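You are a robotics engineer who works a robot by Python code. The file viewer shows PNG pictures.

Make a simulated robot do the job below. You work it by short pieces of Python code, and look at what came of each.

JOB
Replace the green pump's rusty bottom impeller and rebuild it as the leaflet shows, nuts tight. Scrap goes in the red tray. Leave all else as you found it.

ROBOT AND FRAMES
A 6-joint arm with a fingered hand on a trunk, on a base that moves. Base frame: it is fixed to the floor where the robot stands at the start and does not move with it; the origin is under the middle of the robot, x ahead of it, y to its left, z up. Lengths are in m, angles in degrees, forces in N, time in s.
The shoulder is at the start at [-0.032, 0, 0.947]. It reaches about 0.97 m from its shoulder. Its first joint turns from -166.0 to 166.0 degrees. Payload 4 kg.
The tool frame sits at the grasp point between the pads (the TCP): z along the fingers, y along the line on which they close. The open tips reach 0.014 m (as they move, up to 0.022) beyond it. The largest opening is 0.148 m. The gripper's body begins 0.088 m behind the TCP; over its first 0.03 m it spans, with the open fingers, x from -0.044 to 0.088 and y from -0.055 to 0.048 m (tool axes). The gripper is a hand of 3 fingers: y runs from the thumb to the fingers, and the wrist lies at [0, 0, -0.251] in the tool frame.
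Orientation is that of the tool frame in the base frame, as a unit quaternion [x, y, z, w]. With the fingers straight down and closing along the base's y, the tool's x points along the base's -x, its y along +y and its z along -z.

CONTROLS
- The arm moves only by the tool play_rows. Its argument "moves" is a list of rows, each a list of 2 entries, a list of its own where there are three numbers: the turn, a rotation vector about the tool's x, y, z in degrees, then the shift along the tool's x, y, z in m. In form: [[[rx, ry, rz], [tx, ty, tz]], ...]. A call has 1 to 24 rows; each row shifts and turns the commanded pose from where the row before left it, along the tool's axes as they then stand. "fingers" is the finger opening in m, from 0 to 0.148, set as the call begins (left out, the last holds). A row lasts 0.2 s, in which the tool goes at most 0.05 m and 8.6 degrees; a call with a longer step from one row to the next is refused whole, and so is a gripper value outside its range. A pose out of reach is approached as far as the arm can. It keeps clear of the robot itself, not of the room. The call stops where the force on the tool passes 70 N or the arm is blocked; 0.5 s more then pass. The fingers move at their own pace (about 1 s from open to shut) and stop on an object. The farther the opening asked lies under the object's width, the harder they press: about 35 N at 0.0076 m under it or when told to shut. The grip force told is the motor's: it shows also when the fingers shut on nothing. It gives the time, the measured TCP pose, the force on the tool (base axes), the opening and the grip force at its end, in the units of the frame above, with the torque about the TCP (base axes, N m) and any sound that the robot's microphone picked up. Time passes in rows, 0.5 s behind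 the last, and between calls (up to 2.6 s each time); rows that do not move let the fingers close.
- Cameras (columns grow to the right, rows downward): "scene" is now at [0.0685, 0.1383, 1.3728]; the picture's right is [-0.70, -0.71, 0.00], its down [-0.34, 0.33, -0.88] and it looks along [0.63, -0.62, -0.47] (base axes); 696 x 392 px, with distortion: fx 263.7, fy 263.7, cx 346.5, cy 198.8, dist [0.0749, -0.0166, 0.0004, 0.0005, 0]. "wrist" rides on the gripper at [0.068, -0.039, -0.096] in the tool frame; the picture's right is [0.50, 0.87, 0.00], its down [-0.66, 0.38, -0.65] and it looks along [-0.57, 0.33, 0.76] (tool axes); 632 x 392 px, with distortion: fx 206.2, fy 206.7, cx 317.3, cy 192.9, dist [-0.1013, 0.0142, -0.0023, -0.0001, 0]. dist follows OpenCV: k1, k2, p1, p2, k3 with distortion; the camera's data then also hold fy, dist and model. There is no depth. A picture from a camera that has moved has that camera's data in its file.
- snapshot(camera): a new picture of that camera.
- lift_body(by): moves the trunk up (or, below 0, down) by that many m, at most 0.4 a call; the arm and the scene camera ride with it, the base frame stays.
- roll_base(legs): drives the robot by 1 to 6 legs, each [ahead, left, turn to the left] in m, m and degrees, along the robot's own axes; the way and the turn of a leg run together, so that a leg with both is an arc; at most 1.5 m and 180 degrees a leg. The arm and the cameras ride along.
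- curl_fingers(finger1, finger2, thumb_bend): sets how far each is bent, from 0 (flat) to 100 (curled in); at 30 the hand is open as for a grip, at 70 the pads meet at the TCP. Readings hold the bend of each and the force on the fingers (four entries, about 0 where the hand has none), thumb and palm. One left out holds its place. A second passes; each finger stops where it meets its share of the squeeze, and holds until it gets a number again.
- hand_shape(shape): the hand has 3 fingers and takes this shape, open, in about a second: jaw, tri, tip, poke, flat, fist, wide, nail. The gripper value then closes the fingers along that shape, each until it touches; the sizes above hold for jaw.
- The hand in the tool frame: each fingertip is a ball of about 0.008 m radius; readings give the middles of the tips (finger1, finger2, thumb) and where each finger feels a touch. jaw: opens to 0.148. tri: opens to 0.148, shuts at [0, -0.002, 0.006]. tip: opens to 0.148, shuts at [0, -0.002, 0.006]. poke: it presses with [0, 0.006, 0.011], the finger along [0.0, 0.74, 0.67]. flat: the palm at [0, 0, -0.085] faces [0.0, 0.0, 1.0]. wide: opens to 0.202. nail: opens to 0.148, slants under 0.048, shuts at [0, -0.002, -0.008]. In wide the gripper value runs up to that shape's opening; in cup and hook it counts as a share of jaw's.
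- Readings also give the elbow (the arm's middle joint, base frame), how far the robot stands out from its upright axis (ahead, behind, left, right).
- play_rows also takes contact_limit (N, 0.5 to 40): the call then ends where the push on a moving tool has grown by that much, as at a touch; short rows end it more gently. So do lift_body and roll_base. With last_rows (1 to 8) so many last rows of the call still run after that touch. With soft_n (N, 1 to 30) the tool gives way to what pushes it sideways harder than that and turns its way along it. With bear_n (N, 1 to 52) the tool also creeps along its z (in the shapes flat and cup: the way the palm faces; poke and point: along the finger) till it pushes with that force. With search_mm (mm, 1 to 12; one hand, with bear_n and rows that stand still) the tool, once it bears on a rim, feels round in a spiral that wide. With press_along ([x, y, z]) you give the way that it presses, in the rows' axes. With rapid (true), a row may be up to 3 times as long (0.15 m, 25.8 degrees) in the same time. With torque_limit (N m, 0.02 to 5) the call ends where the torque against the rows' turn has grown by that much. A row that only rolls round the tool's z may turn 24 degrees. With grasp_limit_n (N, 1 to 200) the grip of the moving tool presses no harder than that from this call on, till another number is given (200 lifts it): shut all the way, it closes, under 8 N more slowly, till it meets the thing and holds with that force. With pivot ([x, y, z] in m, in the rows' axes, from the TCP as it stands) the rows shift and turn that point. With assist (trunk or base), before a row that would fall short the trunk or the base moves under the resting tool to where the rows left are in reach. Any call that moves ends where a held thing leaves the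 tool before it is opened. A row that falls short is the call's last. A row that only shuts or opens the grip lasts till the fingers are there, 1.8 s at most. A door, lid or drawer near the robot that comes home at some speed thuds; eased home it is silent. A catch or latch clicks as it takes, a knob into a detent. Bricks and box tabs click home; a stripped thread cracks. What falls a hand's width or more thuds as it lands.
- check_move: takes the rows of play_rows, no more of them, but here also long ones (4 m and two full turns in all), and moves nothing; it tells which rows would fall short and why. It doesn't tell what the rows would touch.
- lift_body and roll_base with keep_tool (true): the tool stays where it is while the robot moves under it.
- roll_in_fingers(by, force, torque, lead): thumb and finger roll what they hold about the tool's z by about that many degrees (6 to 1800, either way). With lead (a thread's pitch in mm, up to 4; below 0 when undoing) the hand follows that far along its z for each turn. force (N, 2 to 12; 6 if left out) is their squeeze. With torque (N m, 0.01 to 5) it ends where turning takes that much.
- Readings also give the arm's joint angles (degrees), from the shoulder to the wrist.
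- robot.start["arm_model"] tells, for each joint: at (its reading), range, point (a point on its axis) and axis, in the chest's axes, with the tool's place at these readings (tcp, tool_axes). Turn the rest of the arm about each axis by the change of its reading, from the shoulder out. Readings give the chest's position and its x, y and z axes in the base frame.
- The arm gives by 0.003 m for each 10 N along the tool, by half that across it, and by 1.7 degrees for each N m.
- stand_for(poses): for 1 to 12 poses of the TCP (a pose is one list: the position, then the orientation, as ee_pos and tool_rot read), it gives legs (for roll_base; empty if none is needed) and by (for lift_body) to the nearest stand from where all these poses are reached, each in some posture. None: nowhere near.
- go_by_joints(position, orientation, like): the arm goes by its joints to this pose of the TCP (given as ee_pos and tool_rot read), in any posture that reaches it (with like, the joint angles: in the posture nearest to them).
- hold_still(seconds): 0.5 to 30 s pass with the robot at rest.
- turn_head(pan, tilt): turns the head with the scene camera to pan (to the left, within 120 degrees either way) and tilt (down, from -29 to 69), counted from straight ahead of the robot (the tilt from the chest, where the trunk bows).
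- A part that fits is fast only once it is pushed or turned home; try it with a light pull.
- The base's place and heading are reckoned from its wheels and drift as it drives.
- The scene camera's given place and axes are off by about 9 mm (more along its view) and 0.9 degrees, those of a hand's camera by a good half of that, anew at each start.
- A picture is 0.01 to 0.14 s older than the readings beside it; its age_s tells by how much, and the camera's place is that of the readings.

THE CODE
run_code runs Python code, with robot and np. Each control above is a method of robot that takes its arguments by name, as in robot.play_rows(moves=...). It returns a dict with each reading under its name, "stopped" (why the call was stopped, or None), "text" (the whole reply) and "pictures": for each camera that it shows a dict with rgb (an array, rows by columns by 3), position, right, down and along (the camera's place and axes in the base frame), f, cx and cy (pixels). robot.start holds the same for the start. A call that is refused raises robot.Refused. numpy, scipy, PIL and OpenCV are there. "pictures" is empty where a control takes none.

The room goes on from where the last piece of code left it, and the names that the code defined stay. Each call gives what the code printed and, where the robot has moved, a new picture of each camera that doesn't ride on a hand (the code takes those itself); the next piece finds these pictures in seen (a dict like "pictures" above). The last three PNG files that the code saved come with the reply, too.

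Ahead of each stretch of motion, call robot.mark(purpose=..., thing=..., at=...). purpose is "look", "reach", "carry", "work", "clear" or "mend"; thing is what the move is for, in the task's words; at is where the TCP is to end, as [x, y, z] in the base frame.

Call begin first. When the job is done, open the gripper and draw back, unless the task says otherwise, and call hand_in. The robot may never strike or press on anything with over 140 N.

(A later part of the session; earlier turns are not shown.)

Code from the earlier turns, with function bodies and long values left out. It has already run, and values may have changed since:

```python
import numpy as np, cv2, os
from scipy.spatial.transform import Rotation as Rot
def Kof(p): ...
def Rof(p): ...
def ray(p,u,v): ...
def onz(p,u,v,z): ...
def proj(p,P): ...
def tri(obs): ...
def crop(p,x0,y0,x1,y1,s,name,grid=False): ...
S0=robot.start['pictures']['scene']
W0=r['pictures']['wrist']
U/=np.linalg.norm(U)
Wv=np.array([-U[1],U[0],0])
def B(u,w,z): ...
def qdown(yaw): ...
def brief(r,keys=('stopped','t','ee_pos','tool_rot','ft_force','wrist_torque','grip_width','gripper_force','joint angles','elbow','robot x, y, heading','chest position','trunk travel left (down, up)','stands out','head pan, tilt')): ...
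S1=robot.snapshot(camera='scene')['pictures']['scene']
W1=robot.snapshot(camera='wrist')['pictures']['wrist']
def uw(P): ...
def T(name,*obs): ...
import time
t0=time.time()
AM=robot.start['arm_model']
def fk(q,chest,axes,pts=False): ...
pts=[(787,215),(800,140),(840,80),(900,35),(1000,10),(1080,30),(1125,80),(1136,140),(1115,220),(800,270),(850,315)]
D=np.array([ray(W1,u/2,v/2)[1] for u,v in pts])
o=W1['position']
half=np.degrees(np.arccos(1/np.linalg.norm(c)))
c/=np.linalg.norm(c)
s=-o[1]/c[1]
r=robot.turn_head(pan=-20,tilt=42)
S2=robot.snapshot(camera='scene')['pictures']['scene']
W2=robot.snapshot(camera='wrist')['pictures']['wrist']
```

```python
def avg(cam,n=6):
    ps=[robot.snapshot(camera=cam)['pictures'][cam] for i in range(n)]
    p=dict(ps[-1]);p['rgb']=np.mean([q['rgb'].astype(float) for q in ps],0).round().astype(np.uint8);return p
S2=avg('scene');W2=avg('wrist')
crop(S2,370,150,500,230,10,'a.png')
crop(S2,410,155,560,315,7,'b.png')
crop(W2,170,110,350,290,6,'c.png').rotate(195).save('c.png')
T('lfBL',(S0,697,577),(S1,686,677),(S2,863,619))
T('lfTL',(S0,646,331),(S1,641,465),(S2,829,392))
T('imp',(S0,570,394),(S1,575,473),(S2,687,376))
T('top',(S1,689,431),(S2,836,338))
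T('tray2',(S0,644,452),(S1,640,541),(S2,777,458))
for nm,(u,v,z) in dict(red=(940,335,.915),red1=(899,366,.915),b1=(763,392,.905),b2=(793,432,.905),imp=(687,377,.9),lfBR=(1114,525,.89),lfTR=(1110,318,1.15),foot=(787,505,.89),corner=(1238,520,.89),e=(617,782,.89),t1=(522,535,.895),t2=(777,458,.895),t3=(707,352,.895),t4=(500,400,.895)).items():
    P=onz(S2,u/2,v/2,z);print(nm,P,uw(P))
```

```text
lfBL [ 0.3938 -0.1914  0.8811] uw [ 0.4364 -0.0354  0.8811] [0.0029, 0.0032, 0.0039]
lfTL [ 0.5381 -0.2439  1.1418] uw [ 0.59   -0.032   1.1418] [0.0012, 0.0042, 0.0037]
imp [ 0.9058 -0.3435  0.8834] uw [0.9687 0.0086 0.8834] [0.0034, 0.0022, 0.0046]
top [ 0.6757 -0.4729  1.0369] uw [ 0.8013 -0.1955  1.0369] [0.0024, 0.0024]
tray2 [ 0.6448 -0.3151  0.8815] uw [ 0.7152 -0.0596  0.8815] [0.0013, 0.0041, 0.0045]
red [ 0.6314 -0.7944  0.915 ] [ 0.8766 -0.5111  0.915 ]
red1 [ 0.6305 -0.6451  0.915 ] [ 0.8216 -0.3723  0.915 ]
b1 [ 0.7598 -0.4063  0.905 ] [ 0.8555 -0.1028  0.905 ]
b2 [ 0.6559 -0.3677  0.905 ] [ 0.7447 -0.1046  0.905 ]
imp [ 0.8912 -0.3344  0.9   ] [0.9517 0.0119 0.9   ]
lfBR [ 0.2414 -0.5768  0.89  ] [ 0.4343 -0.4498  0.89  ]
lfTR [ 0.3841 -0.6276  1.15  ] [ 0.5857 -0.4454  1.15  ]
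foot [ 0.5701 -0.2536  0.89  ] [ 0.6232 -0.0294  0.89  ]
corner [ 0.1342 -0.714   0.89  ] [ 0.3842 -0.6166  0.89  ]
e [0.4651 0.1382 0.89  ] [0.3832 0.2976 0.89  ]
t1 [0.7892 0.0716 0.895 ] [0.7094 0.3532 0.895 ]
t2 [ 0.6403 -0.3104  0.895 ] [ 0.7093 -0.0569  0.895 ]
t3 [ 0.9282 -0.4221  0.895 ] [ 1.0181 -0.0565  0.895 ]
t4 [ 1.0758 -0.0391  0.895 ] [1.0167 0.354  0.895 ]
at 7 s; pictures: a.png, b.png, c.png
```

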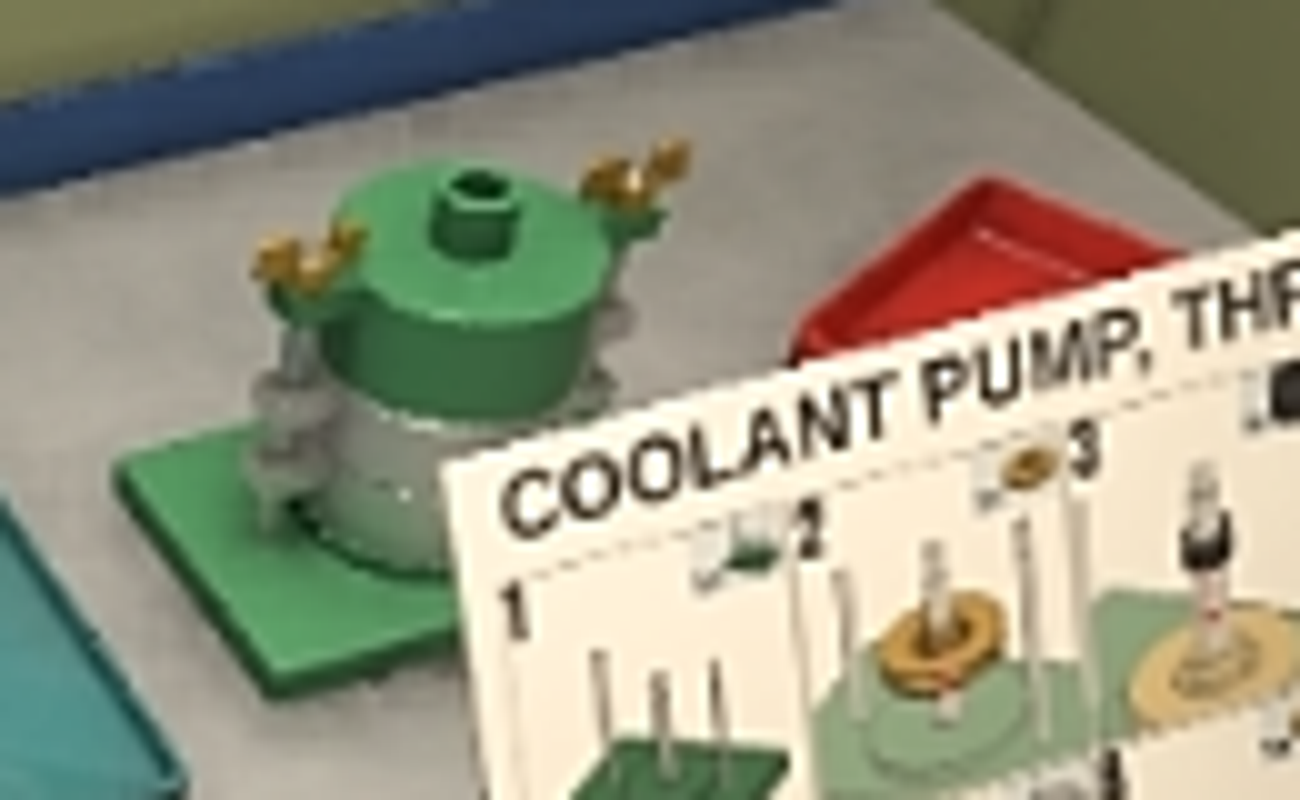

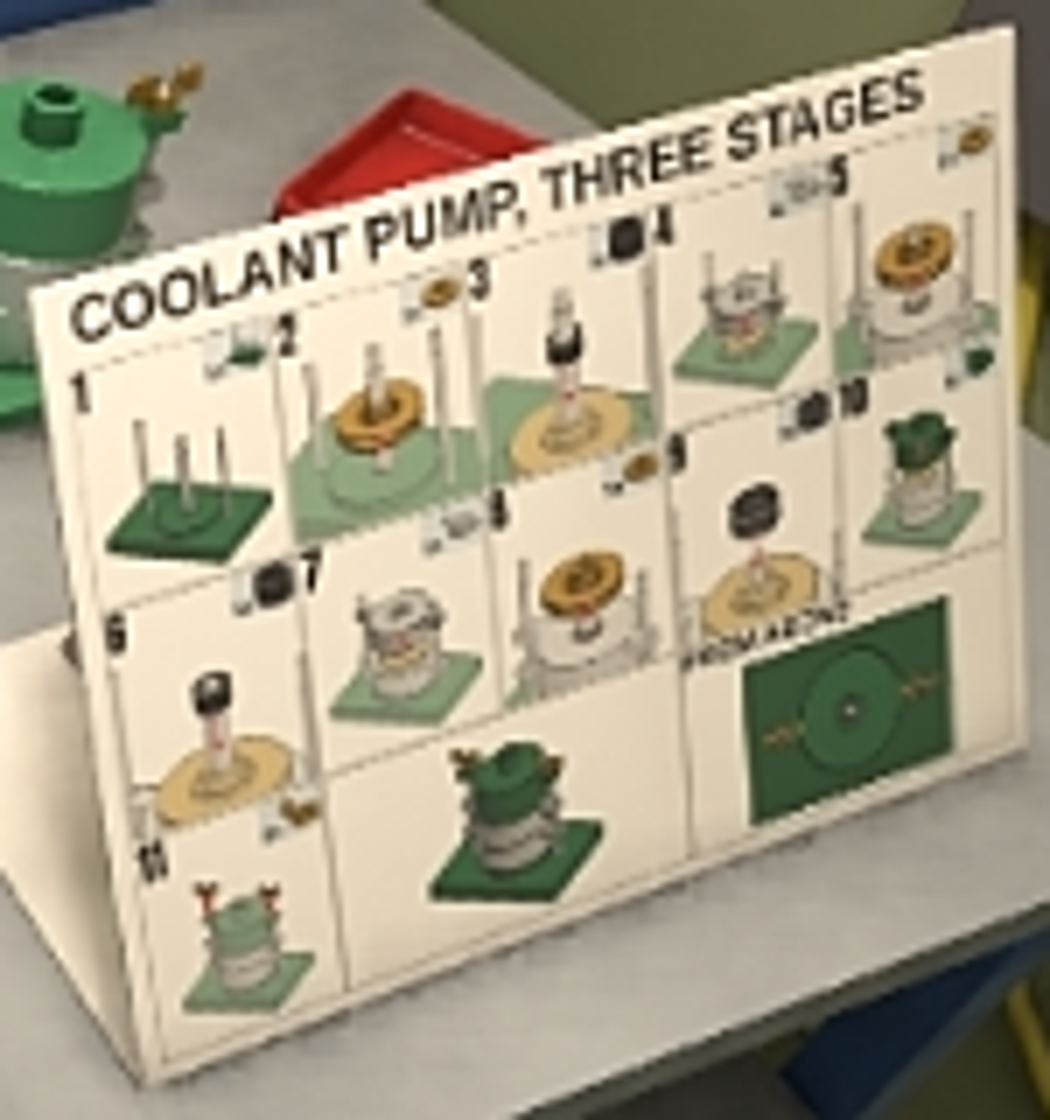

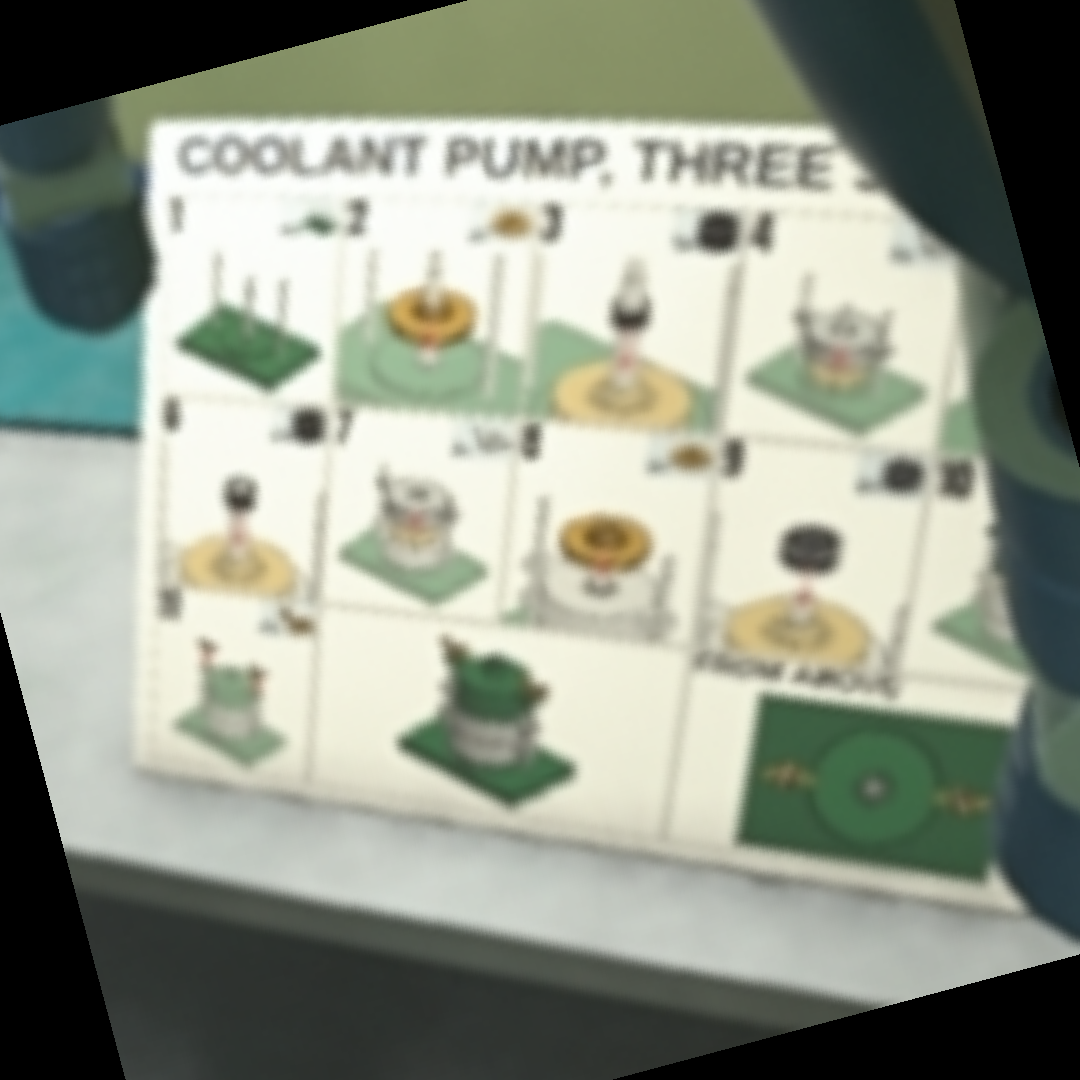

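```python
from scipy.optimize import least_squares
RB=np.array([U,Wv,[0,0,1.]]).T   # bench -> base
RDOWN=Rot.from_quat([0,1,0,0]).as_matrix()
def p2R(p):  # p=[u,w,z,yaw,lean_u,lean_w]
    return RB@Rot.from_rotvec(np.radians([p[5],-p[4],0])).as_matrix()@Rot.from_euler('z',p[3],degrees=True).as_matrix()@RDOWN
def p2P(p): return RB@np.array(p[:3],float)
class St: pass
st=St();st.r=None;st.cmd=None
def meas(r=None):
    r=r or st.r
    Rm=RB.T@Rot.from_quat(r['tool_rot']).as_matrix();z=Rm[:,2]
    ax=np.cross([0,0,-1.],z);s=np.linalg.norm(ax);rv=ax/s*np.arctan2(s,-z[2]) if s>1e-9 else np.zeros(3)
    Y=Rot.from_rotvec(-rv).as_matrix()@Rm@RDOWN.T;yaw=np.degrees(np.arctan2(Y[1,0],Y[0,0]))
    q=r['joint angles'];g=267+(r['robot x, y, heading'][2]+21.3)-q[0]-q[6]
    yaw+=360*round((g-yaw)/360)
    return np.r_[RB.T@np.array(r['ee_pos']),yaw,-np.degrees(rv[1]),np.degrees(rv[0])]
def dense(wps,blend=0.04):
    wps=[np.array(w,float) for w in wps];pts=[wps[0]]
    def L(a,b): return max(np.linalg.norm((a-b)[:3]),np.linalg.norm((a-b)[3:])*0.05/8.6,1e-9)
    for i in range(1,len(wps)-1):
        a,b,c=wps[i-1:i+2];bl=blend[i-1] if hasattr(blend,'__len__') else blend
        p0=b+(a-b)*min(bl/L(a,b),.5);p2=b+(c-b)*min(bl/L(b,c),.5)
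        pts+=list(np.linspace(pts[-1],p0,40)[1:])
        pts+=[(1-t)**2*p0+2*t*(1-t)*b+t*t*p2 for t in np.linspace(0,1,20)[1:]]
    pts+=list(np.linspace(pts[-1],wps[-1],40)[1:]);return np.array(pts)
def sample(wps,v=0.045,om=8.0,blend=0.04,ease=True,vfun=None):
    D=dense(wps,blend);d=np.diff(D,axis=0)
    vv=np.array([vfun(p) for p in D[1:]]) if vfun else v
    c=np.maximum(np.linalg.norm(d[:,:3],axis=1)/vv,np.linalg.norm(d[:,3:],axis=1)/om);S=np.r_[0,np.cumsum(c+1e-12)];tot=S[-1]
    if ease and tot>1.5:
        n=int(np.ceil(tot+1.0));w=np.ones(n);w[0]=w[-1]=.5
    else:
        n=max(1,int(np.ceil(tot-1e-6)));w=np.ones(n)
    s=np.cumsum(w)/w.sum()*tot
    return np.array([np.interp(s,S,D[:,k]) for k in range(6)]).T
def rows_of(start,poses):
    P,Rm=p2P(start),p2R(start);rows=[]
    for p in poses:
        P2,R2=p2P(p),p2R(p)
        rows.append([[round(float(x),4) for x in Rot.from_matrix(Rm.T@R2).as_rotvec(degrees=True)],[round(float(x),6) for x in Rm.T@(P2-P)]]);P,Rm=P2,R2
    return rows
def ik(p,q0=None,r=None):
    r=r or st.r;ch=np.array(r['chest position']);ax=r['chest axes'];q0=np.array(q0 if q0 is not None else r['joint angles'],float)
    P,Rm=p2P(p),p2R(p);idx=[0,1,3,4,5,6]
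    def f(x):
        q=q0.copy();q[idx]=x;a,b=fk(q,ch,ax);return np.r_[(a-P)*10,Rot.from_matrix(b@Rm.T).as_rotvec()]
    s=least_squares(f,q0[idx]);q=q0.copy();q[idx]=s.x;return q,np.linalg.norm(s.fun)
LF=np.array([[0.587,w,1.15] for w in np.linspace(-0.03,-0.445,40)])
def segd(a,b,X):
    t=np.clip((X-a)@(b-a)/((b-a)@(b-a)),0,1);return np.min(np.linalg.norm(X-a-np.outer(t,b-a),axis=1))
def clear(q,r=None):
    r=r or st.r;P,Rt,pt=fk(q,np.array(r['chest position']),r['chest axes'],True);pt=[RB.T@x for x in pt];P=RB.T@P
    return [round(segd(a,b,LF),3) for a,b in((pt[1],pt[3]),(pt[4],pt[5]),(pt[5],P))]
def preview(poses,step=3):
    q=None
    for i,p in enumerate(poses):
        q,e=ik(p,q)
        if i%step==0 or i==len(poses)-1: print(i,np.round(p,3),np.round(q),round(e,3),clear(q))
st.r=r=robot.hold_still(seconds=0.5) if False else None
st.r={'ee_pos':[0.0817,-0.2589,1.2542],'tool_rot':[0.19,0.98,-0.011,0.055],'joint angles':[95.2,-10.9,0.0,111.0,12.4,81.3,172.6],'robot x, y, heading':[0.1782,0.0388,-22.1],'chest position':[0.1377,0.0548,1.1533],
 'chest axes':(Rot.from_euler('z',-22.1,degrees=True).as_matrix()@np.array([[0.9949,0,-0.1011],[0,1,0],[0.1011,0,0.9949]]).T).T.tolist()}
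s0=meas();print(s0)
tgt=[0.945,0.015,1.02,150,38,0]
ps=sample([s0,[0.42,0.07,1.27,65,5,0],[0.70,0.10,1.20,125,22,0],tgt],blend=0.12);print(len(ps));preview(ps,2)
print(robot.check_move(moves=rows_of(s0,ps))['text'])
preview([[0.972,0.012,0.95,150,38,0]])
```

```text
[ 0.1701 -0.2116  1.2542 -0.6643  6.4309 -0.1125]
24
0 [ 0.185 -0.195  1.255  3.201  6.347 -0.106] [ 93. -14.   0. 113.  12.  81. 172.] 0.0 [np.float64(0.466), np.float64(0.557), np.float64(0.416)]
2 [ 0.244 -0.129  1.259 18.661  6.01  -0.079] [ 79. -24.   0. 119.  12.  83. 171.] 0.0 [np.float64(0.467), np.float64(0.515), np.float64(0.36)]
4 [ 0.302 -0.062  1.263 34.12   5.673 -0.053] [ 57. -30.   0. 121.  10.  83. 177.] 0.0 [np.float64(0.467), np.float64(0.476), np.float64(0.306)]
6 [ 0.362  0.003  1.266 49.664  5.439 -0.027] [ 30. -30.   0. 120.   6.  81. 189.] 0.0 [np.float64(0.467), np.float64(0.443), np.float64(0.255)]
8 [ 0.426  0.052  1.263 65.385  6.597 -0.008] [ 12. -24.   0. 116.   3.  76. 192.] 0.0 [np.float64(0.467), np.float64(0.417), np.float64(0.213)]
10 [ 0.494  0.077  1.251 80.868  9.561 -0.   ] [  4. -16.   0. 111.   1.  70. 184.] 0.0 [np.float64(0.467), np.float64(0.388), np.float64(0.174)]
12 [ 0.565  0.086  1.234 96.059 13.8    0.   ] [  2.  -8.   0. 107.   1.  62. 171.] 0.0 [np.float64(0.467), np.float64(0.357), np.float64(0.144)]
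14 [  0.637   0.092   1.215 111.211  18.18    0.   ] [  0.   1.   0. 101.   0.  55. 157.] 0.0 [np.float64(0.458), np.float64(0.328), np.float64(0.147)]
16 [  0.717   0.087   1.18  124.955  23.167   0.   ] [  1.  11.   0.  94.   1.  46. 143.] 0.0 [np.float64(0.434), np.float64(0.287), np.float64(0.176)]
18 [  0.79    0.069   1.134 134.179  27.881   0.   ] [  3.  22.   0.  87.   3.  37. 130.] 0.0 [np.float64(0.396), np.float64(0.244), np.float64(0.198)]
20 [  0.859   0.045   1.083 141.217  32.379   0.   ] [  5.  33.   0.  78.   7.  31. 119.] 0.0 [np.float64(0.339), np.float64(0.208), np.float64(0.208)]
22 [  0.928   0.021   1.033 148.243  36.876   0.   ] [  6.  46.   0.  65.  11.  27. 107.] 0.0 [np.float64(0.26), np.float64(0.173), np.float64(0.214)]
23 [  0.945   0.015   1.02  150.     38.      0.   ] [  7.  50.   0.  60.  11.  27. 104.] 0.0 [np.float64(0.236), np.float64(0.162), np.float64(0.219)]
would fall short: row 1, 2, 3, 4, 5, 6, 7 (row 1: the arm would meet the robot's body; short by 0.008 m and 1.0 degrees; another posture of the arm reaches the last pose; with assist the robot looks for a place from which the rows are in reach)
fingertips at the last pose, as now bent (base frame): [[0.894, -0.408, 1.041], [0.83, -0.307, 0.965], [0.946, -0.276, 1.041]]
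0 [  0.972   0.012   0.95  150.     38.      0.   ] [   7. -263.    0.  334.    6.   65.  112.] 0.0 [np.float64(0.173), np.float64(0.089), np.float64(0.235)]
at 7 s; pictures: scene
```

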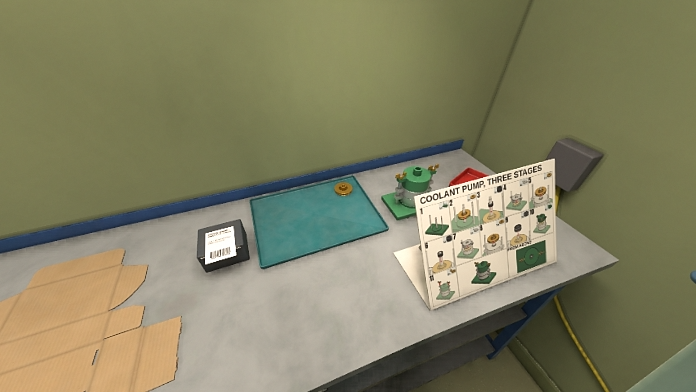

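```python
def ik(p,q0=None,r=None):
    r=r or st.r;ch=np.array(r['chest position']);ax=r['chest axes'];q0=np.array(q0 if q0 is not None else r['joint angles'],float)
    P,Rm=p2P(p),p2R(p);idx=[0,1,3,4,5,6]
    lo=np.array([-164,-84,14,-164,-115,-400.]);hi=np.array([164,118,147,164,115,400.])
    def f(x):
        q=q0.copy();q[idx]=x;a,b=fk(q,ch,ax);return np.r_[(a-P)*10,Rot.from_matrix(b@Rm.T).as_rotvec()]
    s=least_squares(f,np.clip(q0[idx],lo+1e-3,hi-1e-3),bounds=(lo,hi));q=q0.copy();q[idx]=s.x;return q,np.linalg.norm(s.fun)
def clear(q,r=None):
    r=r or st.r;P,Rt,pt=fk(q,np.array(r['chest position']),r['chest axes'],True);pt=[RB.T@x for x in pt];P=RB.T@P
    return [float(round(segd(a,b,LF),3)) for a,b in((pt[1],pt[3]),(pt[4],pt[5]),(pt[5],P))]
ps=sample([s0,[0.40,-0.18,1.27,52,5,0],[0.68,0.09,1.23,125,22,0],tgt],blend=0.12);print(len(ps));preview(ps,2)
print(robot.check_move(moves=rows_of(s0,ps)[:24])['text'])
preview([tgt,[0.972,0.012,0.95,150,38,0],[0.972,0.012,0.94,150,35,0]],1)
```

```text
25
0 [ 0.187 -0.209  1.255  3.172  6.327 -0.104] [ 92. -12.   0. 111.  12.  81. 172.] 0.0 [0.466, 0.556, 0.414]
2 [ 0.254 -0.2    1.26  18.516  5.91  -0.072] [ 79. -12.   0. 110.  12.  81. 170.] 0.0 [0.467, 0.508, 0.351]
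4 [ 0.321 -0.191  1.264 33.861  5.514 -0.039] [ 67. -11.   0. 107.  11.  80. 167.] 0.0 [0.467, 0.466, 0.29]
6 [ 0.386 -0.17   1.266 49.195  6.066 -0.014] [ 55.  -9.   0. 104.  10.  79. 164.] 0.0 [0.467, 0.43, 0.232]
8 [ 0.447 -0.132  1.263 64.405  8.088 -0.002] [ 44.  -8.   0. 103.  10.  76. 159.] 0.0 [0.467, 0.401, 0.18]
10 [ 0.505 -0.079  1.255 79.396 11.38   0.   ] [ 32.  -8.   0. 104.  10.  70. 156.] 0.0 [0.467, 0.375, 0.133]
12 [ 0.562 -0.023  1.247 94.346 14.861  0.   ] [ 20.  -6.   0. 103.   8.  64. 152.] 0.0 [0.465, 0.351, 0.1]
14 [  0.62    0.031   1.238 109.285  18.387   0.   ] [ 10.  -2.   0. 100.   5.  58. 148.] 0.0 [0.461, 0.334, 0.112]
16 [  0.691   0.067   1.211 123.411  22.681   0.   ] [  4.   6.   0.  95.   3.  50. 141.] 0.0 [0.446, 0.308, 0.155]
18 [  0.763   0.066   1.164 132.82   27.025   0.   ] [  3.  17.   0.  90.   3.  41. 131.] 0.0 [0.415, 0.263, 0.19]
20 [  0.829   0.048   1.112 139.093  31.019   0.   ] [  5.  27.   0.  83.   6.  33. 121.] 0.0 [0.368, 0.223, 0.203]
22 [  0.895   0.029   1.059 145.326  35.008   0.   ] [  6.  39.   0.  72.   9.  29. 111.] 0.0 [0.301, 0.19, 0.209]
24 [  0.945   0.015   1.02  150.     38.      0.   ] [  7.  50.   0.  60.  11.  27. 104.] 0.0 [0.236, 0.162, 0.219]
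every row is in reach
fingertips at the last pose, as now bent (base frame): [[0.879, -0.398, 1.052], [0.816, -0.294, 0.979], [0.933, -0.267, 1.054]]
0 [  0.945   0.015   1.02  150.     38.      0.   ] [  7.  50.   0.  60.  11.  27. 104.] 0.0 [0.236, 0.162, 0.219]
1 [  0.972   0.012   0.95  150.     38.      0.   ] [  7.  61.   0.  50.  11.  27. 104.] 0.0 [0.172, 0.12, 0.235]
2 [  0.972   0.012   0.94  150.     35.      0.   ] [  7.  63.   0.  44.   9.  32. 107.] 0.0 [0.157, 0.115, 0.245]
at 7 s; pictures: scene
```

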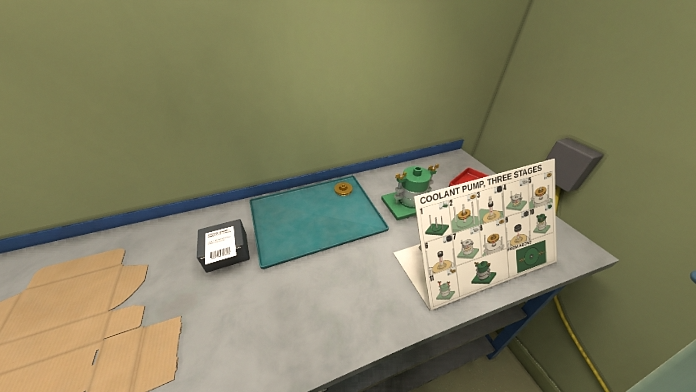

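```python
LOG=[];TIPS=[]
def upd(r):
    st.r=r;TIPS.append((r['grip_width'],r['shape'],r['bend'],r['fingertips']));return r
def show(r):
    m=meas(r);F=RB.T@np.array(r['ft_force']);M=RB.T@np.array(r['wrist_torque'])
    print('stop:',r['stopped'],'t',r['t'],'pose',np.round(m[:3],4),np.round(m[3:],1),'F',np.round(F,1),'M',np.round(M,2),'w',r['grip_width'],'gf',r['gripper_force'],'bend',r['bend'],'ff',r['finger forces'],'q',r['joint angles'])
    known=('t:','ee_pos','tool_rot','ft_force','wrist_torque','grip_width','gripper_force','shape','bend','finger forces','fingertips','joint angles','elbow','trunk travel','robot x','stands out','chest','head pan')
    ex=[l for l in r['text'].split('\n') if not l.startswith(known)]
    if ex: print('   ',' | '.join(ex))
def play(poses,start=None,quiet=False,**kw):
    start=meas() if start is None else start
    rows=rows_of(start,poses);assert len(rows)<=24,len(rows)
    r=upd(robot.play_rows(moves=rows,**kw));st.cmd=np.array(poses[-1],float)
    if not quiet: show(r)
    return r
def wpic(name=None,n=4,s=2):
    p=avg('wrist',n);p['r']=st.r;p['pose']=meas();LOG.append(p)
    if name: crop(p,0,0,632,392,s,name)
    return p
def mark(purpose,thing,p): robot.mark(purpose=purpose,thing=thing,at=[round(float(x),4) for x in p2P(p)])
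tgt=[0.905,0.026,1.05,148,35,0]
ps=sample([s0,[0.40,-0.18,1.27,52,5,0],[0.68,0.09,1.24,125,22,0],tgt],blend=0.12,om=8.3);print(len(ps))
txt=robot.check_move(moves=rows_of(s0,ps))['text'];print(txt)
print([p2P(tgt)+p2R(tgt)@np.array(t) for t in [[0.0705, 0.0412, 0.0064], [-0.0705, 0.0412, 0.0061], [0.0004, -0.0815, 0.0062]]])
assert 'every row' in txt
mark('reach','new impeller',tgt)
r=play(ps,s0,fingers=0.06);print(r['text'])
P1=wpic('w.png')
```

```text
23
every row is in reach
fingertips at the last pose, as now bent (base frame): [[0.859, -0.384, 1.067], [0.795, -0.278, 0.998], [0.914, -0.253, 1.07]]
[array([ 0.8589, -0.3842,  1.0665]), array([ 0.7946, -0.279 ,  0.9982]), array([ 0.9143, -0.2542,  1.0699])]
stop: None t 12.4 pose [0.904  0.0266 1.0497] [148.1  34.8  -0.1] F [ 0.2 -0.   0.7] M [ 0.   -0.03  0.01] w 0.059 gf 0.1 bend [54.0, 54.0, 54.0] ff [0.1, 0.0, 0.1, 0.0, 0.0, 0.1] q [6.1, 41.4, 0.0, 69.5, 9.2, 28.9, 108.5]
    joints allow a turn about the tool's z of: [60.0, -280.0]
t: 12.4
ee_pos: [0.852, -0.3033, 1.0497]
tool_rot: [0.853, -0.427, 0.298, -0.027]
ft_force: [0.2, -0.1, 0.7]
wrist_torque: [-0.01, -0.03, 0.01]
grip_width: 0.059
gripper_force: 0.1
shape: jaw
bend: [54.0, 54.0, 54.0]
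finger forces: [0.1, 0.0, 0.1, 0.0, 0.0, 0.1]
fingertips: [[0.0317, 0.0193, 0.0058], [-0.0325, 0.0182, 0.0058], [0.0005, -0.0376, 0.006]]
joint angles: [6.1, 41.4, 0.0, 69.5, 9.2, 28.9, 108.5]
elbow: [0.4361, -0.0956, 1.3757]
joints allow a turn about the tool's z of: [60.0, -280.0]
trunk travel left (down, up): [-0.298, 0.019]
robot x, y, heading: [0.1781, 0.0388, -22.1]
stands out: [0.784, 0.26, 0.357, 0.26]
chest position: [0.1376, 0.0548, 1.1533]
chest axes: [[0.9219, -0.3738, -0.102], [0.3758, 0.9267, 0.0001], [0.0945, -0.0384, 0.9948]]
head pan, tilt: [-19.9, 42.1]
at 12 s; pictures: scene, w.png
```

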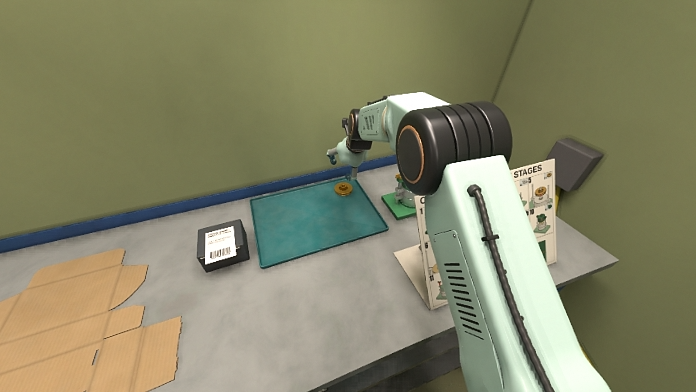

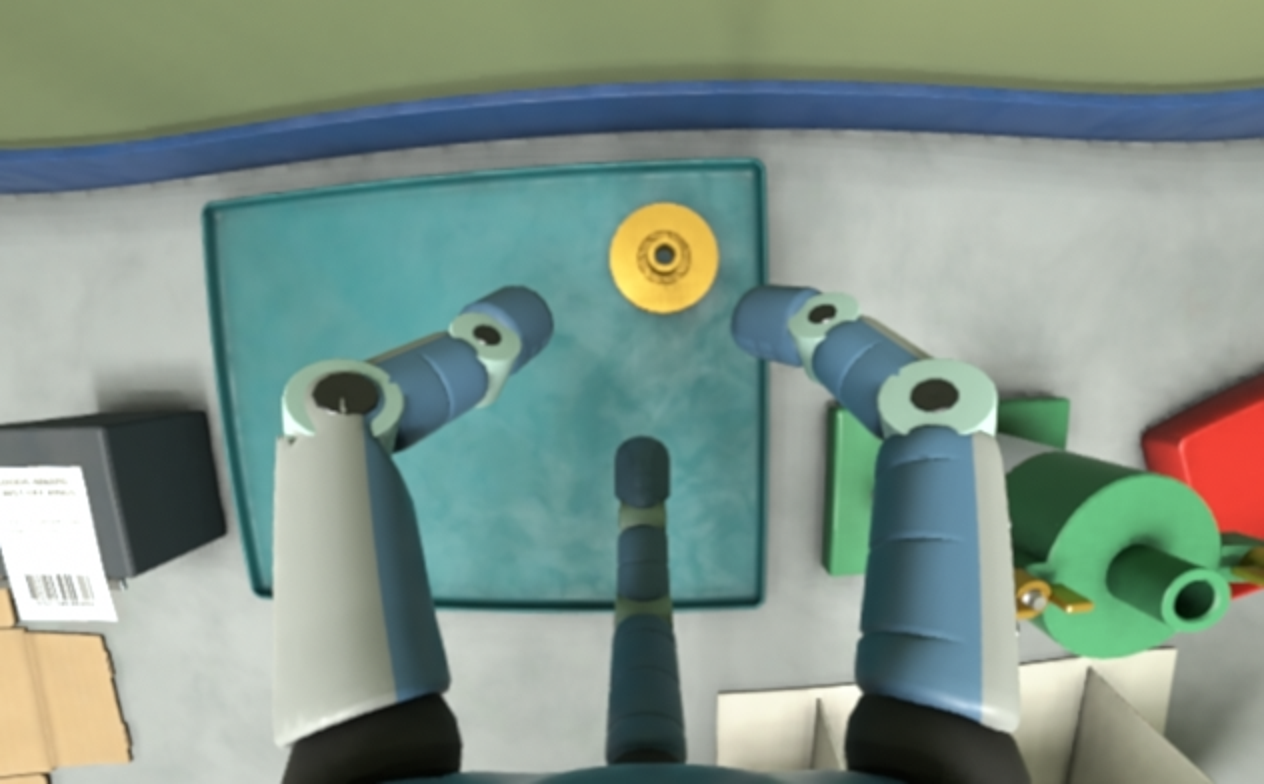

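```python
crop(P1,295,90,375,170,12,'a.png')
crop(P1,490,200,632,345,7,'b.png')
T('imp',(S2,687,376),(P1,665,256))
T('tray3',(S2,707,352),(P1,763,160))
T('tray2',(S2,777,458),(P1,763,606))
T('tray4',(S2,500,400),(P1,205,206))
T('boss',(S2,836,338),(P1,1194,598))
T('nutA',(S2,802,352),(P1,1033,600))
T('b1',(S2,763,392),(P1,829,405))
T('b2',(S2,793,432),(P1,828,574))
for z in(.89,.90,.91): print(uw(onz(P1,665/2,256/2,z)), np.linalg.norm(onz(P1,609/2,258/2,z)-onz(P1,719/2,258/2,z)))
Rt=Rot.from_quat(st.r['tool_rot']).as_matrix()
tips=np.array(st.r['ee_pos'])+np.array(st.r['fingertips'])@Rt.T
print(proj(P1,tips)*2)
im=crop(P1,200,120,440,280,5,'c.png')
from PIL import ImageDraw
d=ImageDraw.Draw(im)
for t,q in zip(tips,proj(P1,tips)):
    rr=0.008/((t-P1['position'])@P1['along'])*206*5;x,y=(q[0]+.5-200)*5,(q[1]+.5-120)*5;d.ellipse([x-rr,y-rr,x+rr,y+rr],outline='red')
im.save('c.png')
```

```text
imp [ 0.91   -0.3488  0.8829] uw [0.9745 0.0052 0.8829] [0.0015, 0.0015]
tray3 [ 0.9487 -0.4412  0.8737] uw [ 1.0441 -0.0668  0.8737] [0.0005, 0.0005]
tray2 [ 0.6429 -0.3169  0.889 ] uw [ 0.7141 -0.0619  0.889 ] [0.0018, 0.0018]
tray4 [ 1.0896 -0.0417  0.8876] uw [1.0305 0.3566 0.8876] [0.0034, 0.0034]
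boss [ 0.6777 -0.4788  1.0391] uw [ 0.8052 -0.2002  1.0391] [0.003, 0.003]
nutA [ 0.6986 -0.4198  1.0277] uw [ 0.8033 -0.1376  1.0277] [0.0026, 0.0026]
b1 [ 0.7697 -0.4165  0.8913] uw [ 0.8684 -0.1088  0.8913] [0.0018, 0.0018]
b2 [ 0.657  -0.3699  0.903 ] uw [ 0.7464 -0.1062  0.903 ] [0.0004, 0.0004]
[0.9736 0.0071 0.89  ] 0.07483984075240166
[0.9715 0.0077 0.9   ] 0.07221572291395843
[0.9695 0.0084 0.91  ] 0.06959160507551515
[[748.3425 319.4441]
 [634.5287 445.871 ]
 [524.4747 314.6779]]
at 12 s; pictures: a.png, b.png, c.png
```

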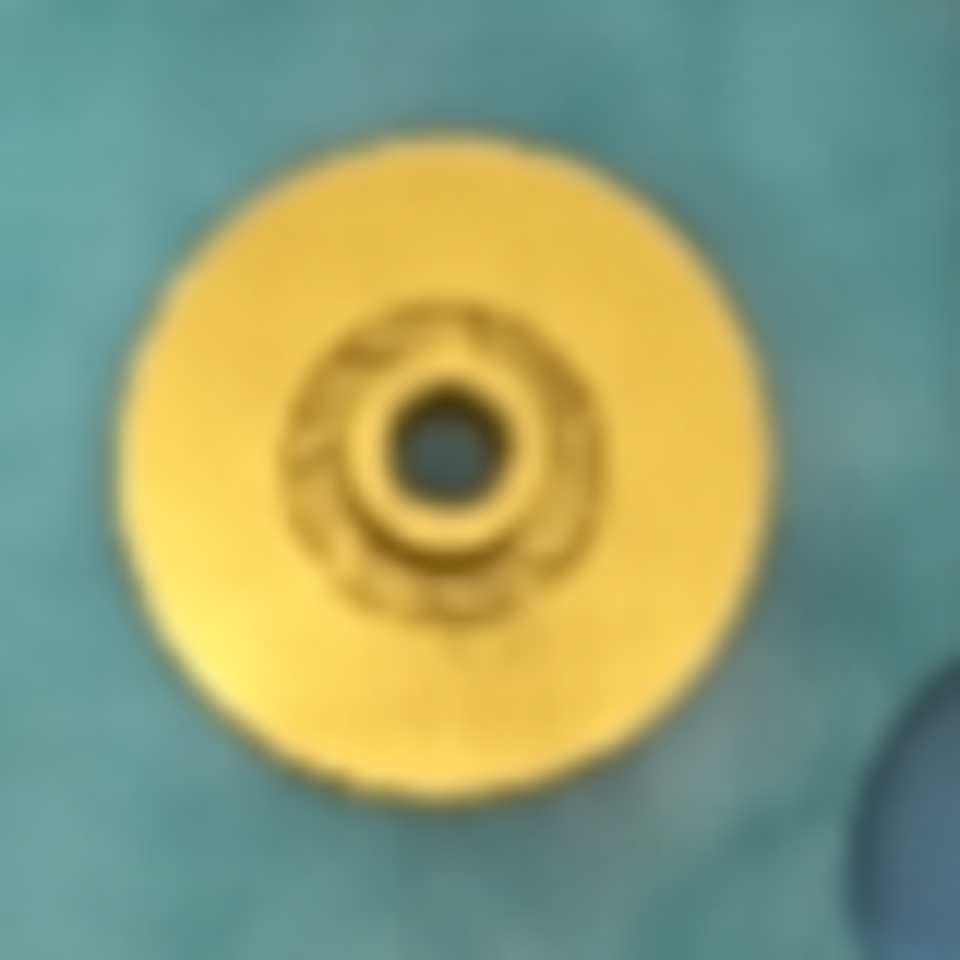

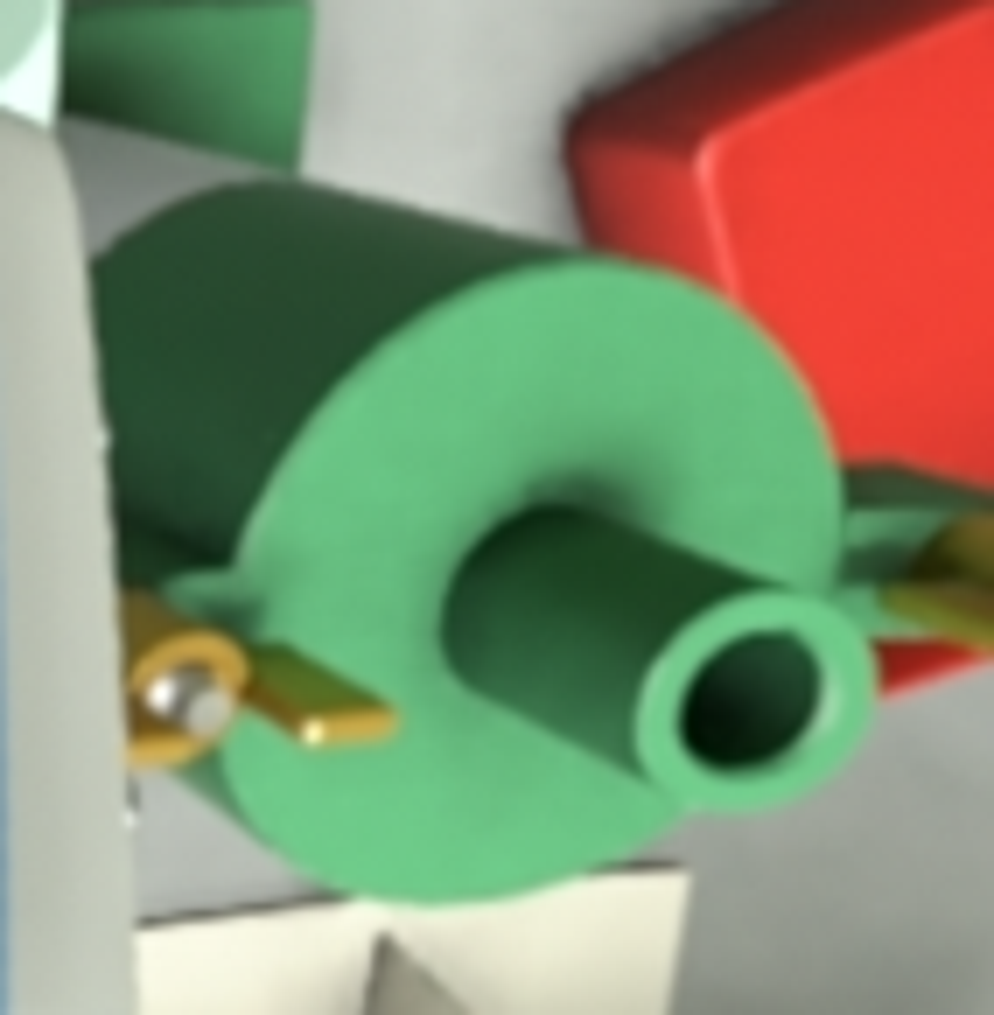

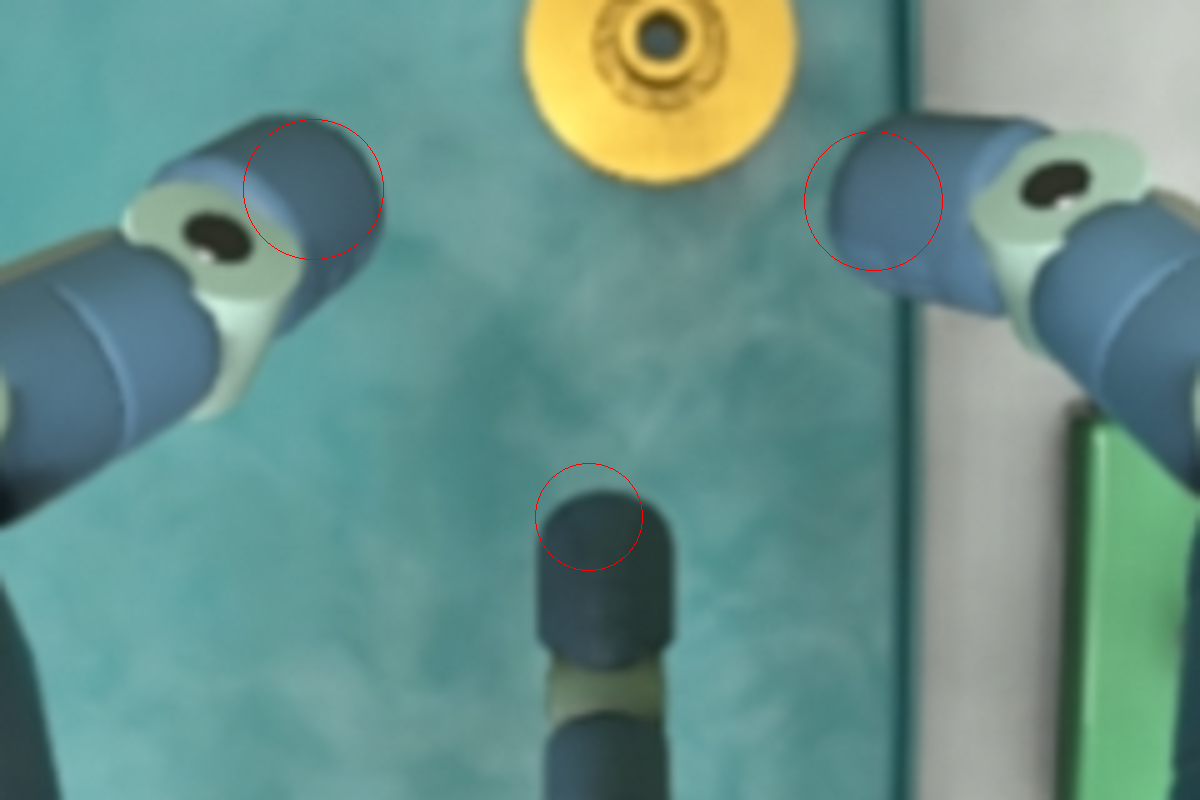

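```python
def tip_pose(tip_uwz,tipvec,yaw,lu,lw=0):
    p=np.array([0,0,0,yaw,lu,lw],float);p[:3]=np.array(tip_uwz)-RB.T@p2R(p)@np.array(tipvec);return p
rr=0.018+0.008;tv=[-rr*0.866,rr*0.5,0.006]
pA=tip_pose([0.968,0.009,0.948],tv,148,41);pB=tip_pose([0.970,0.009,0.905],tv,148,41)
preview([pA,pB],1)
ps=sample([meas(),pA],v=0.03)
print(robot.check_move(moves=rows_of(meas(),list(ps)+[pB]))['text'])
mark('reach','new impeller',pA)
r=play(ps,fingers=0.036);print(r['fingertips'])
P2=wpic('w.png');crop(P2,260,120,400,260,7,'a.png')
```

```text
0 [  0.984   0.008   0.97  148.     41.      0.   ] [  7.  60.   0.  49.  13.  25. 105.] 0.0 [0.173, 0.124, 0.236]
1 [  0.986   0.008   0.927 148.     41.      0.   ] [  7.  64.   0.  47.  15.  22. 103.] 0.0 [0.151, 0.102, 0.24]
every row is in reach
fingertips at the last pose, as now bent (base frame): [[0.926, -0.388, 0.934], [0.901, -0.341, 0.898], [0.952, -0.328, 0.936]]
stop: None t 13.7 pose [0.9832 0.0083 0.9724] [148.   40.8   0.4] F [-0.3  0.6 -0.5] M [0.02 0.03 0.  ] w 0.0361 gf 0.1 bend [61.0, 61.0, 60.0] ff [0.0, 0.1, 0.1, 0.1, 0.0, 0.1] q [7.1, 59.9, 0.0, 48.9, 14.3, 25.3, 103.6]
    joints allow a turn about the tool's z of: [70.0, -270.0]
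[[0.0223, 0.0131, 0.0059], [-0.0211, 0.0124, 0.0059], [0.0002, -0.0256, 0.0058]]
at 14 s; pictures: scene, w.png, a.png
```

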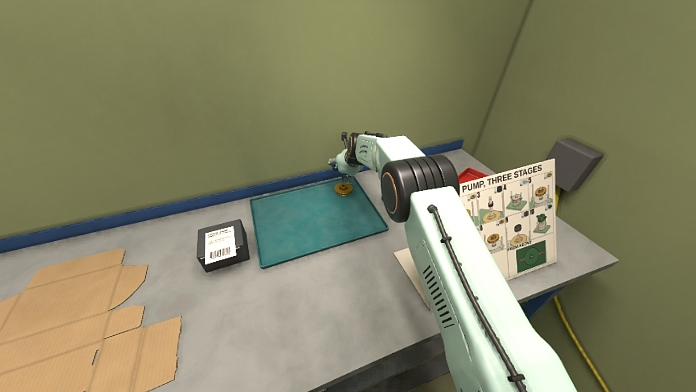

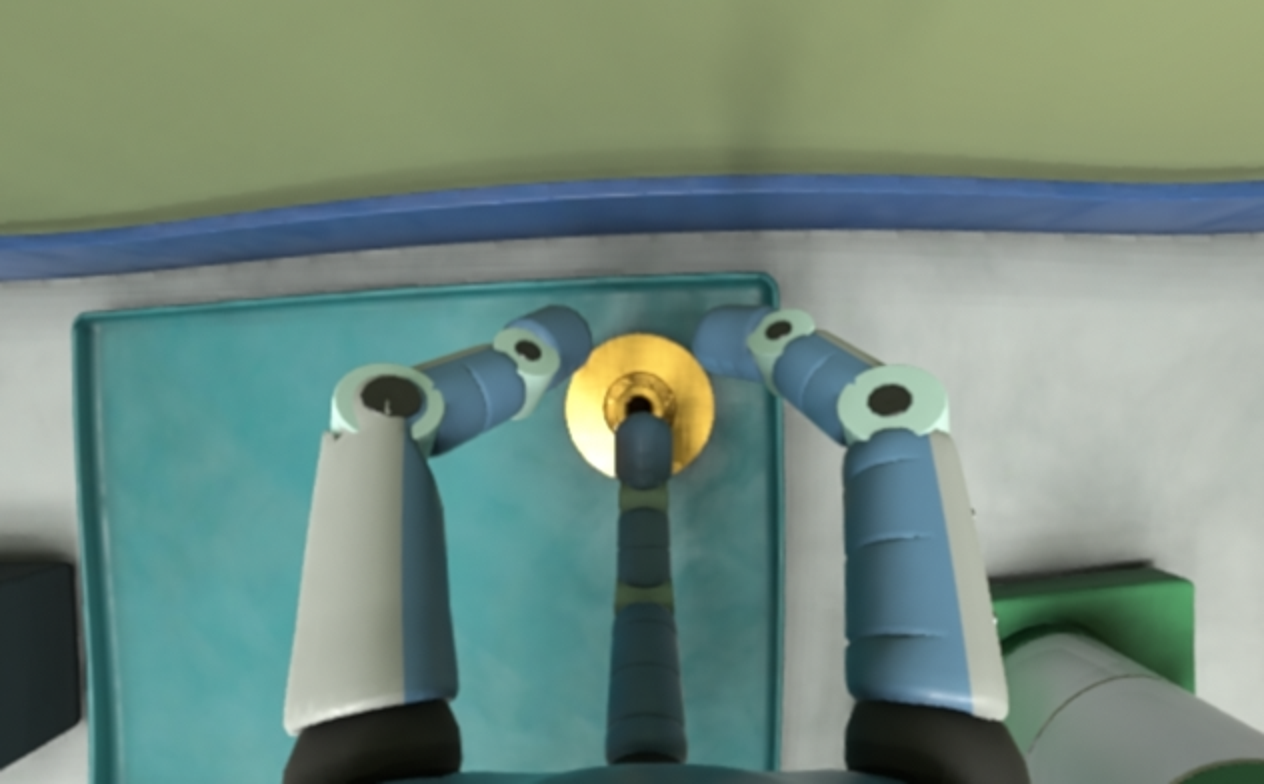

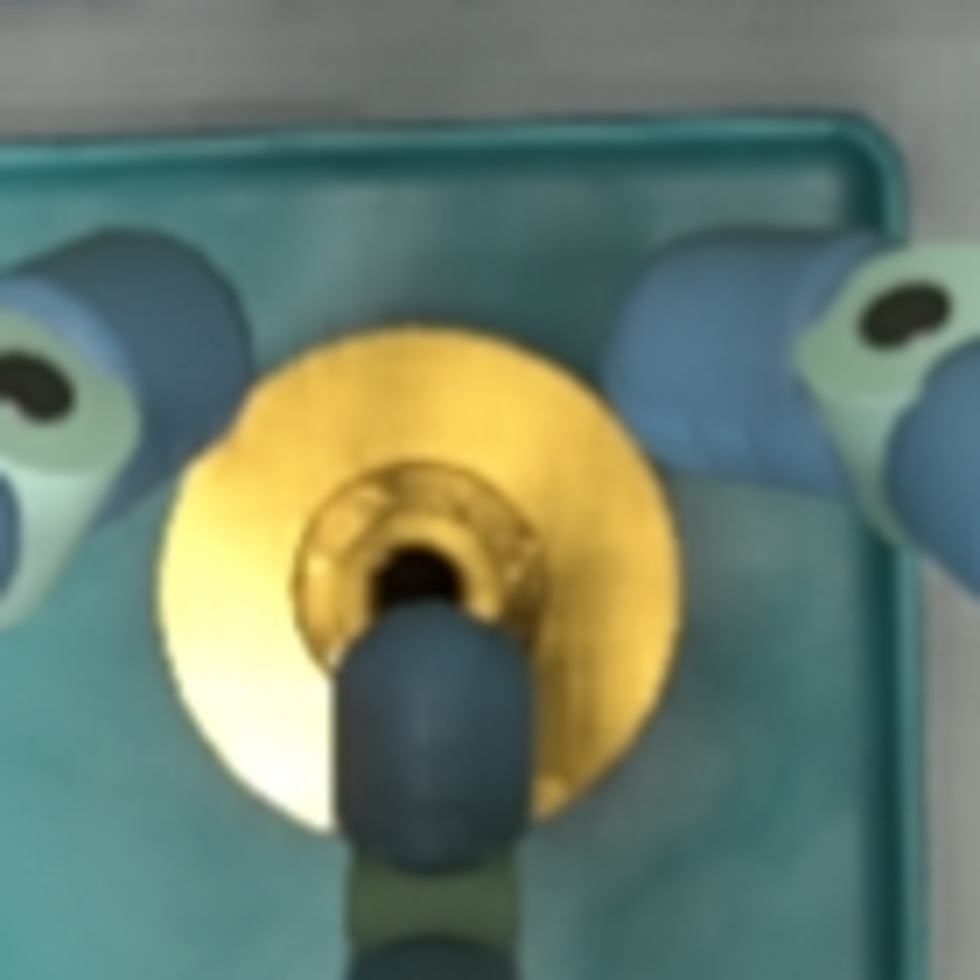

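```python
from scipy.ndimage import map_coordinates, gaussian_filter
CAL=np.zeros(6)  # correction of the wrist camera in its own axes: rotvec (rad), shift (m)
def cal(p,c=None):
    c=CAL if c is None else c
    q=dict(p);R0=Rof(p);u_,_,vt=np.linalg.svd(R0);R0=u_@vt;R1=R0@Rot.from_rotvec(c[:3]).as_matrix()
    q['position']=np.array(p['position'])+R0@c[3:];q['right'],q['down'],q['along']=R1.T;return q
def pj(p,X,c=None): return proj(cal(p,c),np.atleast_2d(X)@RB.T)
def bp(p,u,v,z,c=None): return RB.T@onz(cal(p,c),u,v,z)
def circ(c,r,a): a=np.radians(a);return np.c_[c[0]+r*np.cos(a),c[1]+r*np.sin(a),np.full(len(a),c[2])]
def edges(p,c,r,angs,rng=3.0,sign=0,chan=None,thr=4):
    im=p['rgb'].astype(float);angs=np.array(angs,float)
    q=pj(p,circ(c,r,angs));t=pj(p,circ(c,r,angs+1))-pj(p,circ(c,r,angs-1));n=np.c_[t[:,1],-t[:,0]];n/=np.linalg.norm(n,axis=1)[:,None]
    n*=np.sign(np.sum(n*(pj(p,circ(c,r*1.05,angs))-q),1))[:,None]
    s=np.arange(-rng,rng+.01,.1);out=[]
    for qi,ni in zip(q,n):
        xy=qi+np.outer(s,ni)
        if xy.min()<1 or xy[:,0].max()>630 or xy[:,1].max()>390: continue
        pr=np.array([map_coordinates(im[:,:,k],[xy[:,1],xy[:,0]],order=3 if False else 1) for k in range(3)])
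        g=np.array([gaussian_filter(x,6,order=1,mode='nearest') for x in pr])*10
        g=np.linalg.norm(g,axis=0) if chan is None else (np.array(chan)@g)
        i=np.argmax(g)
        if 2<i<len(s)-3 and g[i]>thr: out.append(xy[i])
    return np.array(out).reshape(-1,2)
def rays(p,uv,c=None):
    q=cal(p,c);x=cv2.undistortPointsIter(np.array(uv,float).reshape(-1,1,2),Kof(q),np.array(q['dist'],float),None,None,(3,60,1e-9))[:,0]
    return RB.T@q['position'],(np.c_[x,np.ones(len(x))]@Rof(q).T)@RB
def cres(p,uv,cc,r,c=None):
    o,d=rays(p,uv,c);X=o+d*((cc[2]-o[2])/d[:,2])[:,None];return np.linalg.norm(X[:,:2]-cc[:2],axis=1)-r
def fitc(obs,c0,r0,fixz=False,fixr=False):
    def f(x):
        cc=np.array([x[0],x[1],c0[2] if fixz else x[2]]);return np.concatenate([cres(p,uv,cc,r0 if fixr else x[3]) for p,uv in obs])*1000
    s=least_squares(f,np.r_[c0,r0],loss='soft_l1',f_scale=0.2,x_scale=1e-3);x=s.x.copy()
    if fixz:x[2]=c0[2]
    if fixr:x[3]=r0
    return x,float(np.median(np.abs(s.fun)))
def overlay(p,box,s,name,circles=(),pts=(),px=()):
    im=crop(p,*box,s,name);d=ImageDraw.Draw(im)
    f=lambda q:[tuple(x) for x in (np.atleast_2d(q)+.5-box[:2])*s]
    for c,r in circles: d.line(f(pj(p,circ(c,r,np.arange(0,361,5.)))),fill='red',width=1)
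    for X in pts:
        for x,y in f(pj(p,X)): d.line([x-5,y,x+5,y],fill='magenta');d.line([x,y-5,x,y+5],fill='magenta')
    for q in px:
        for x,y in f(q): d.ellipse([x-1.5,y-1.5,x+1.5,y+1.5],fill='blue')
    im.save(name);return im
c0=np.array([0.9715,0.008,0.9])
e1=edges(P1,c0,0.036,np.arange(0,360,5),4,chan=[-1,0,0]);e2=edges(P2,c0,0.036,np.r_[60:150:5,-40:40:5,210:310:5],6,chan=[-1,0,0])
x,e=fitc([(P1,e1),(P2,e2)],c0,0.036);print(x,e)
overlay(P2,(260,140,380,260),8,'a.png',[(x[:3],x[3])],px=[e2])
tipw=RB.T@(np.array(st.r['ee_pos'])+Rot.from_quat(st.r['tool_rot']).as_matrix()@np.array(st.r['fingertips'][1]));print(tipw,pj(P2,tipw),P2['position']@RB)
print('seen tip',bp(P2,260+434/7-.5,120+600/7+14-.5,tipw[2]))
print('bore',[bp(P2,260+415/7-.5,120+592/7-.5,z) for z in(x[2]+0.004,x[2]+0.01)])
```

```text
[0.9713 0.009  0.8982 0.0356] 0.1423585212007375
[0.9686 0.0091 0.9519] [[318.1277 211.9389]] [0.9816 0.0055 1.095 ]
seen tip [0.9635 0.0068 0.9519]
bore [array([0.9714, 0.0095, 0.9022]), array([0.9717, 0.0094, 0.9082])]
at 14 s; pictures: a.png
```

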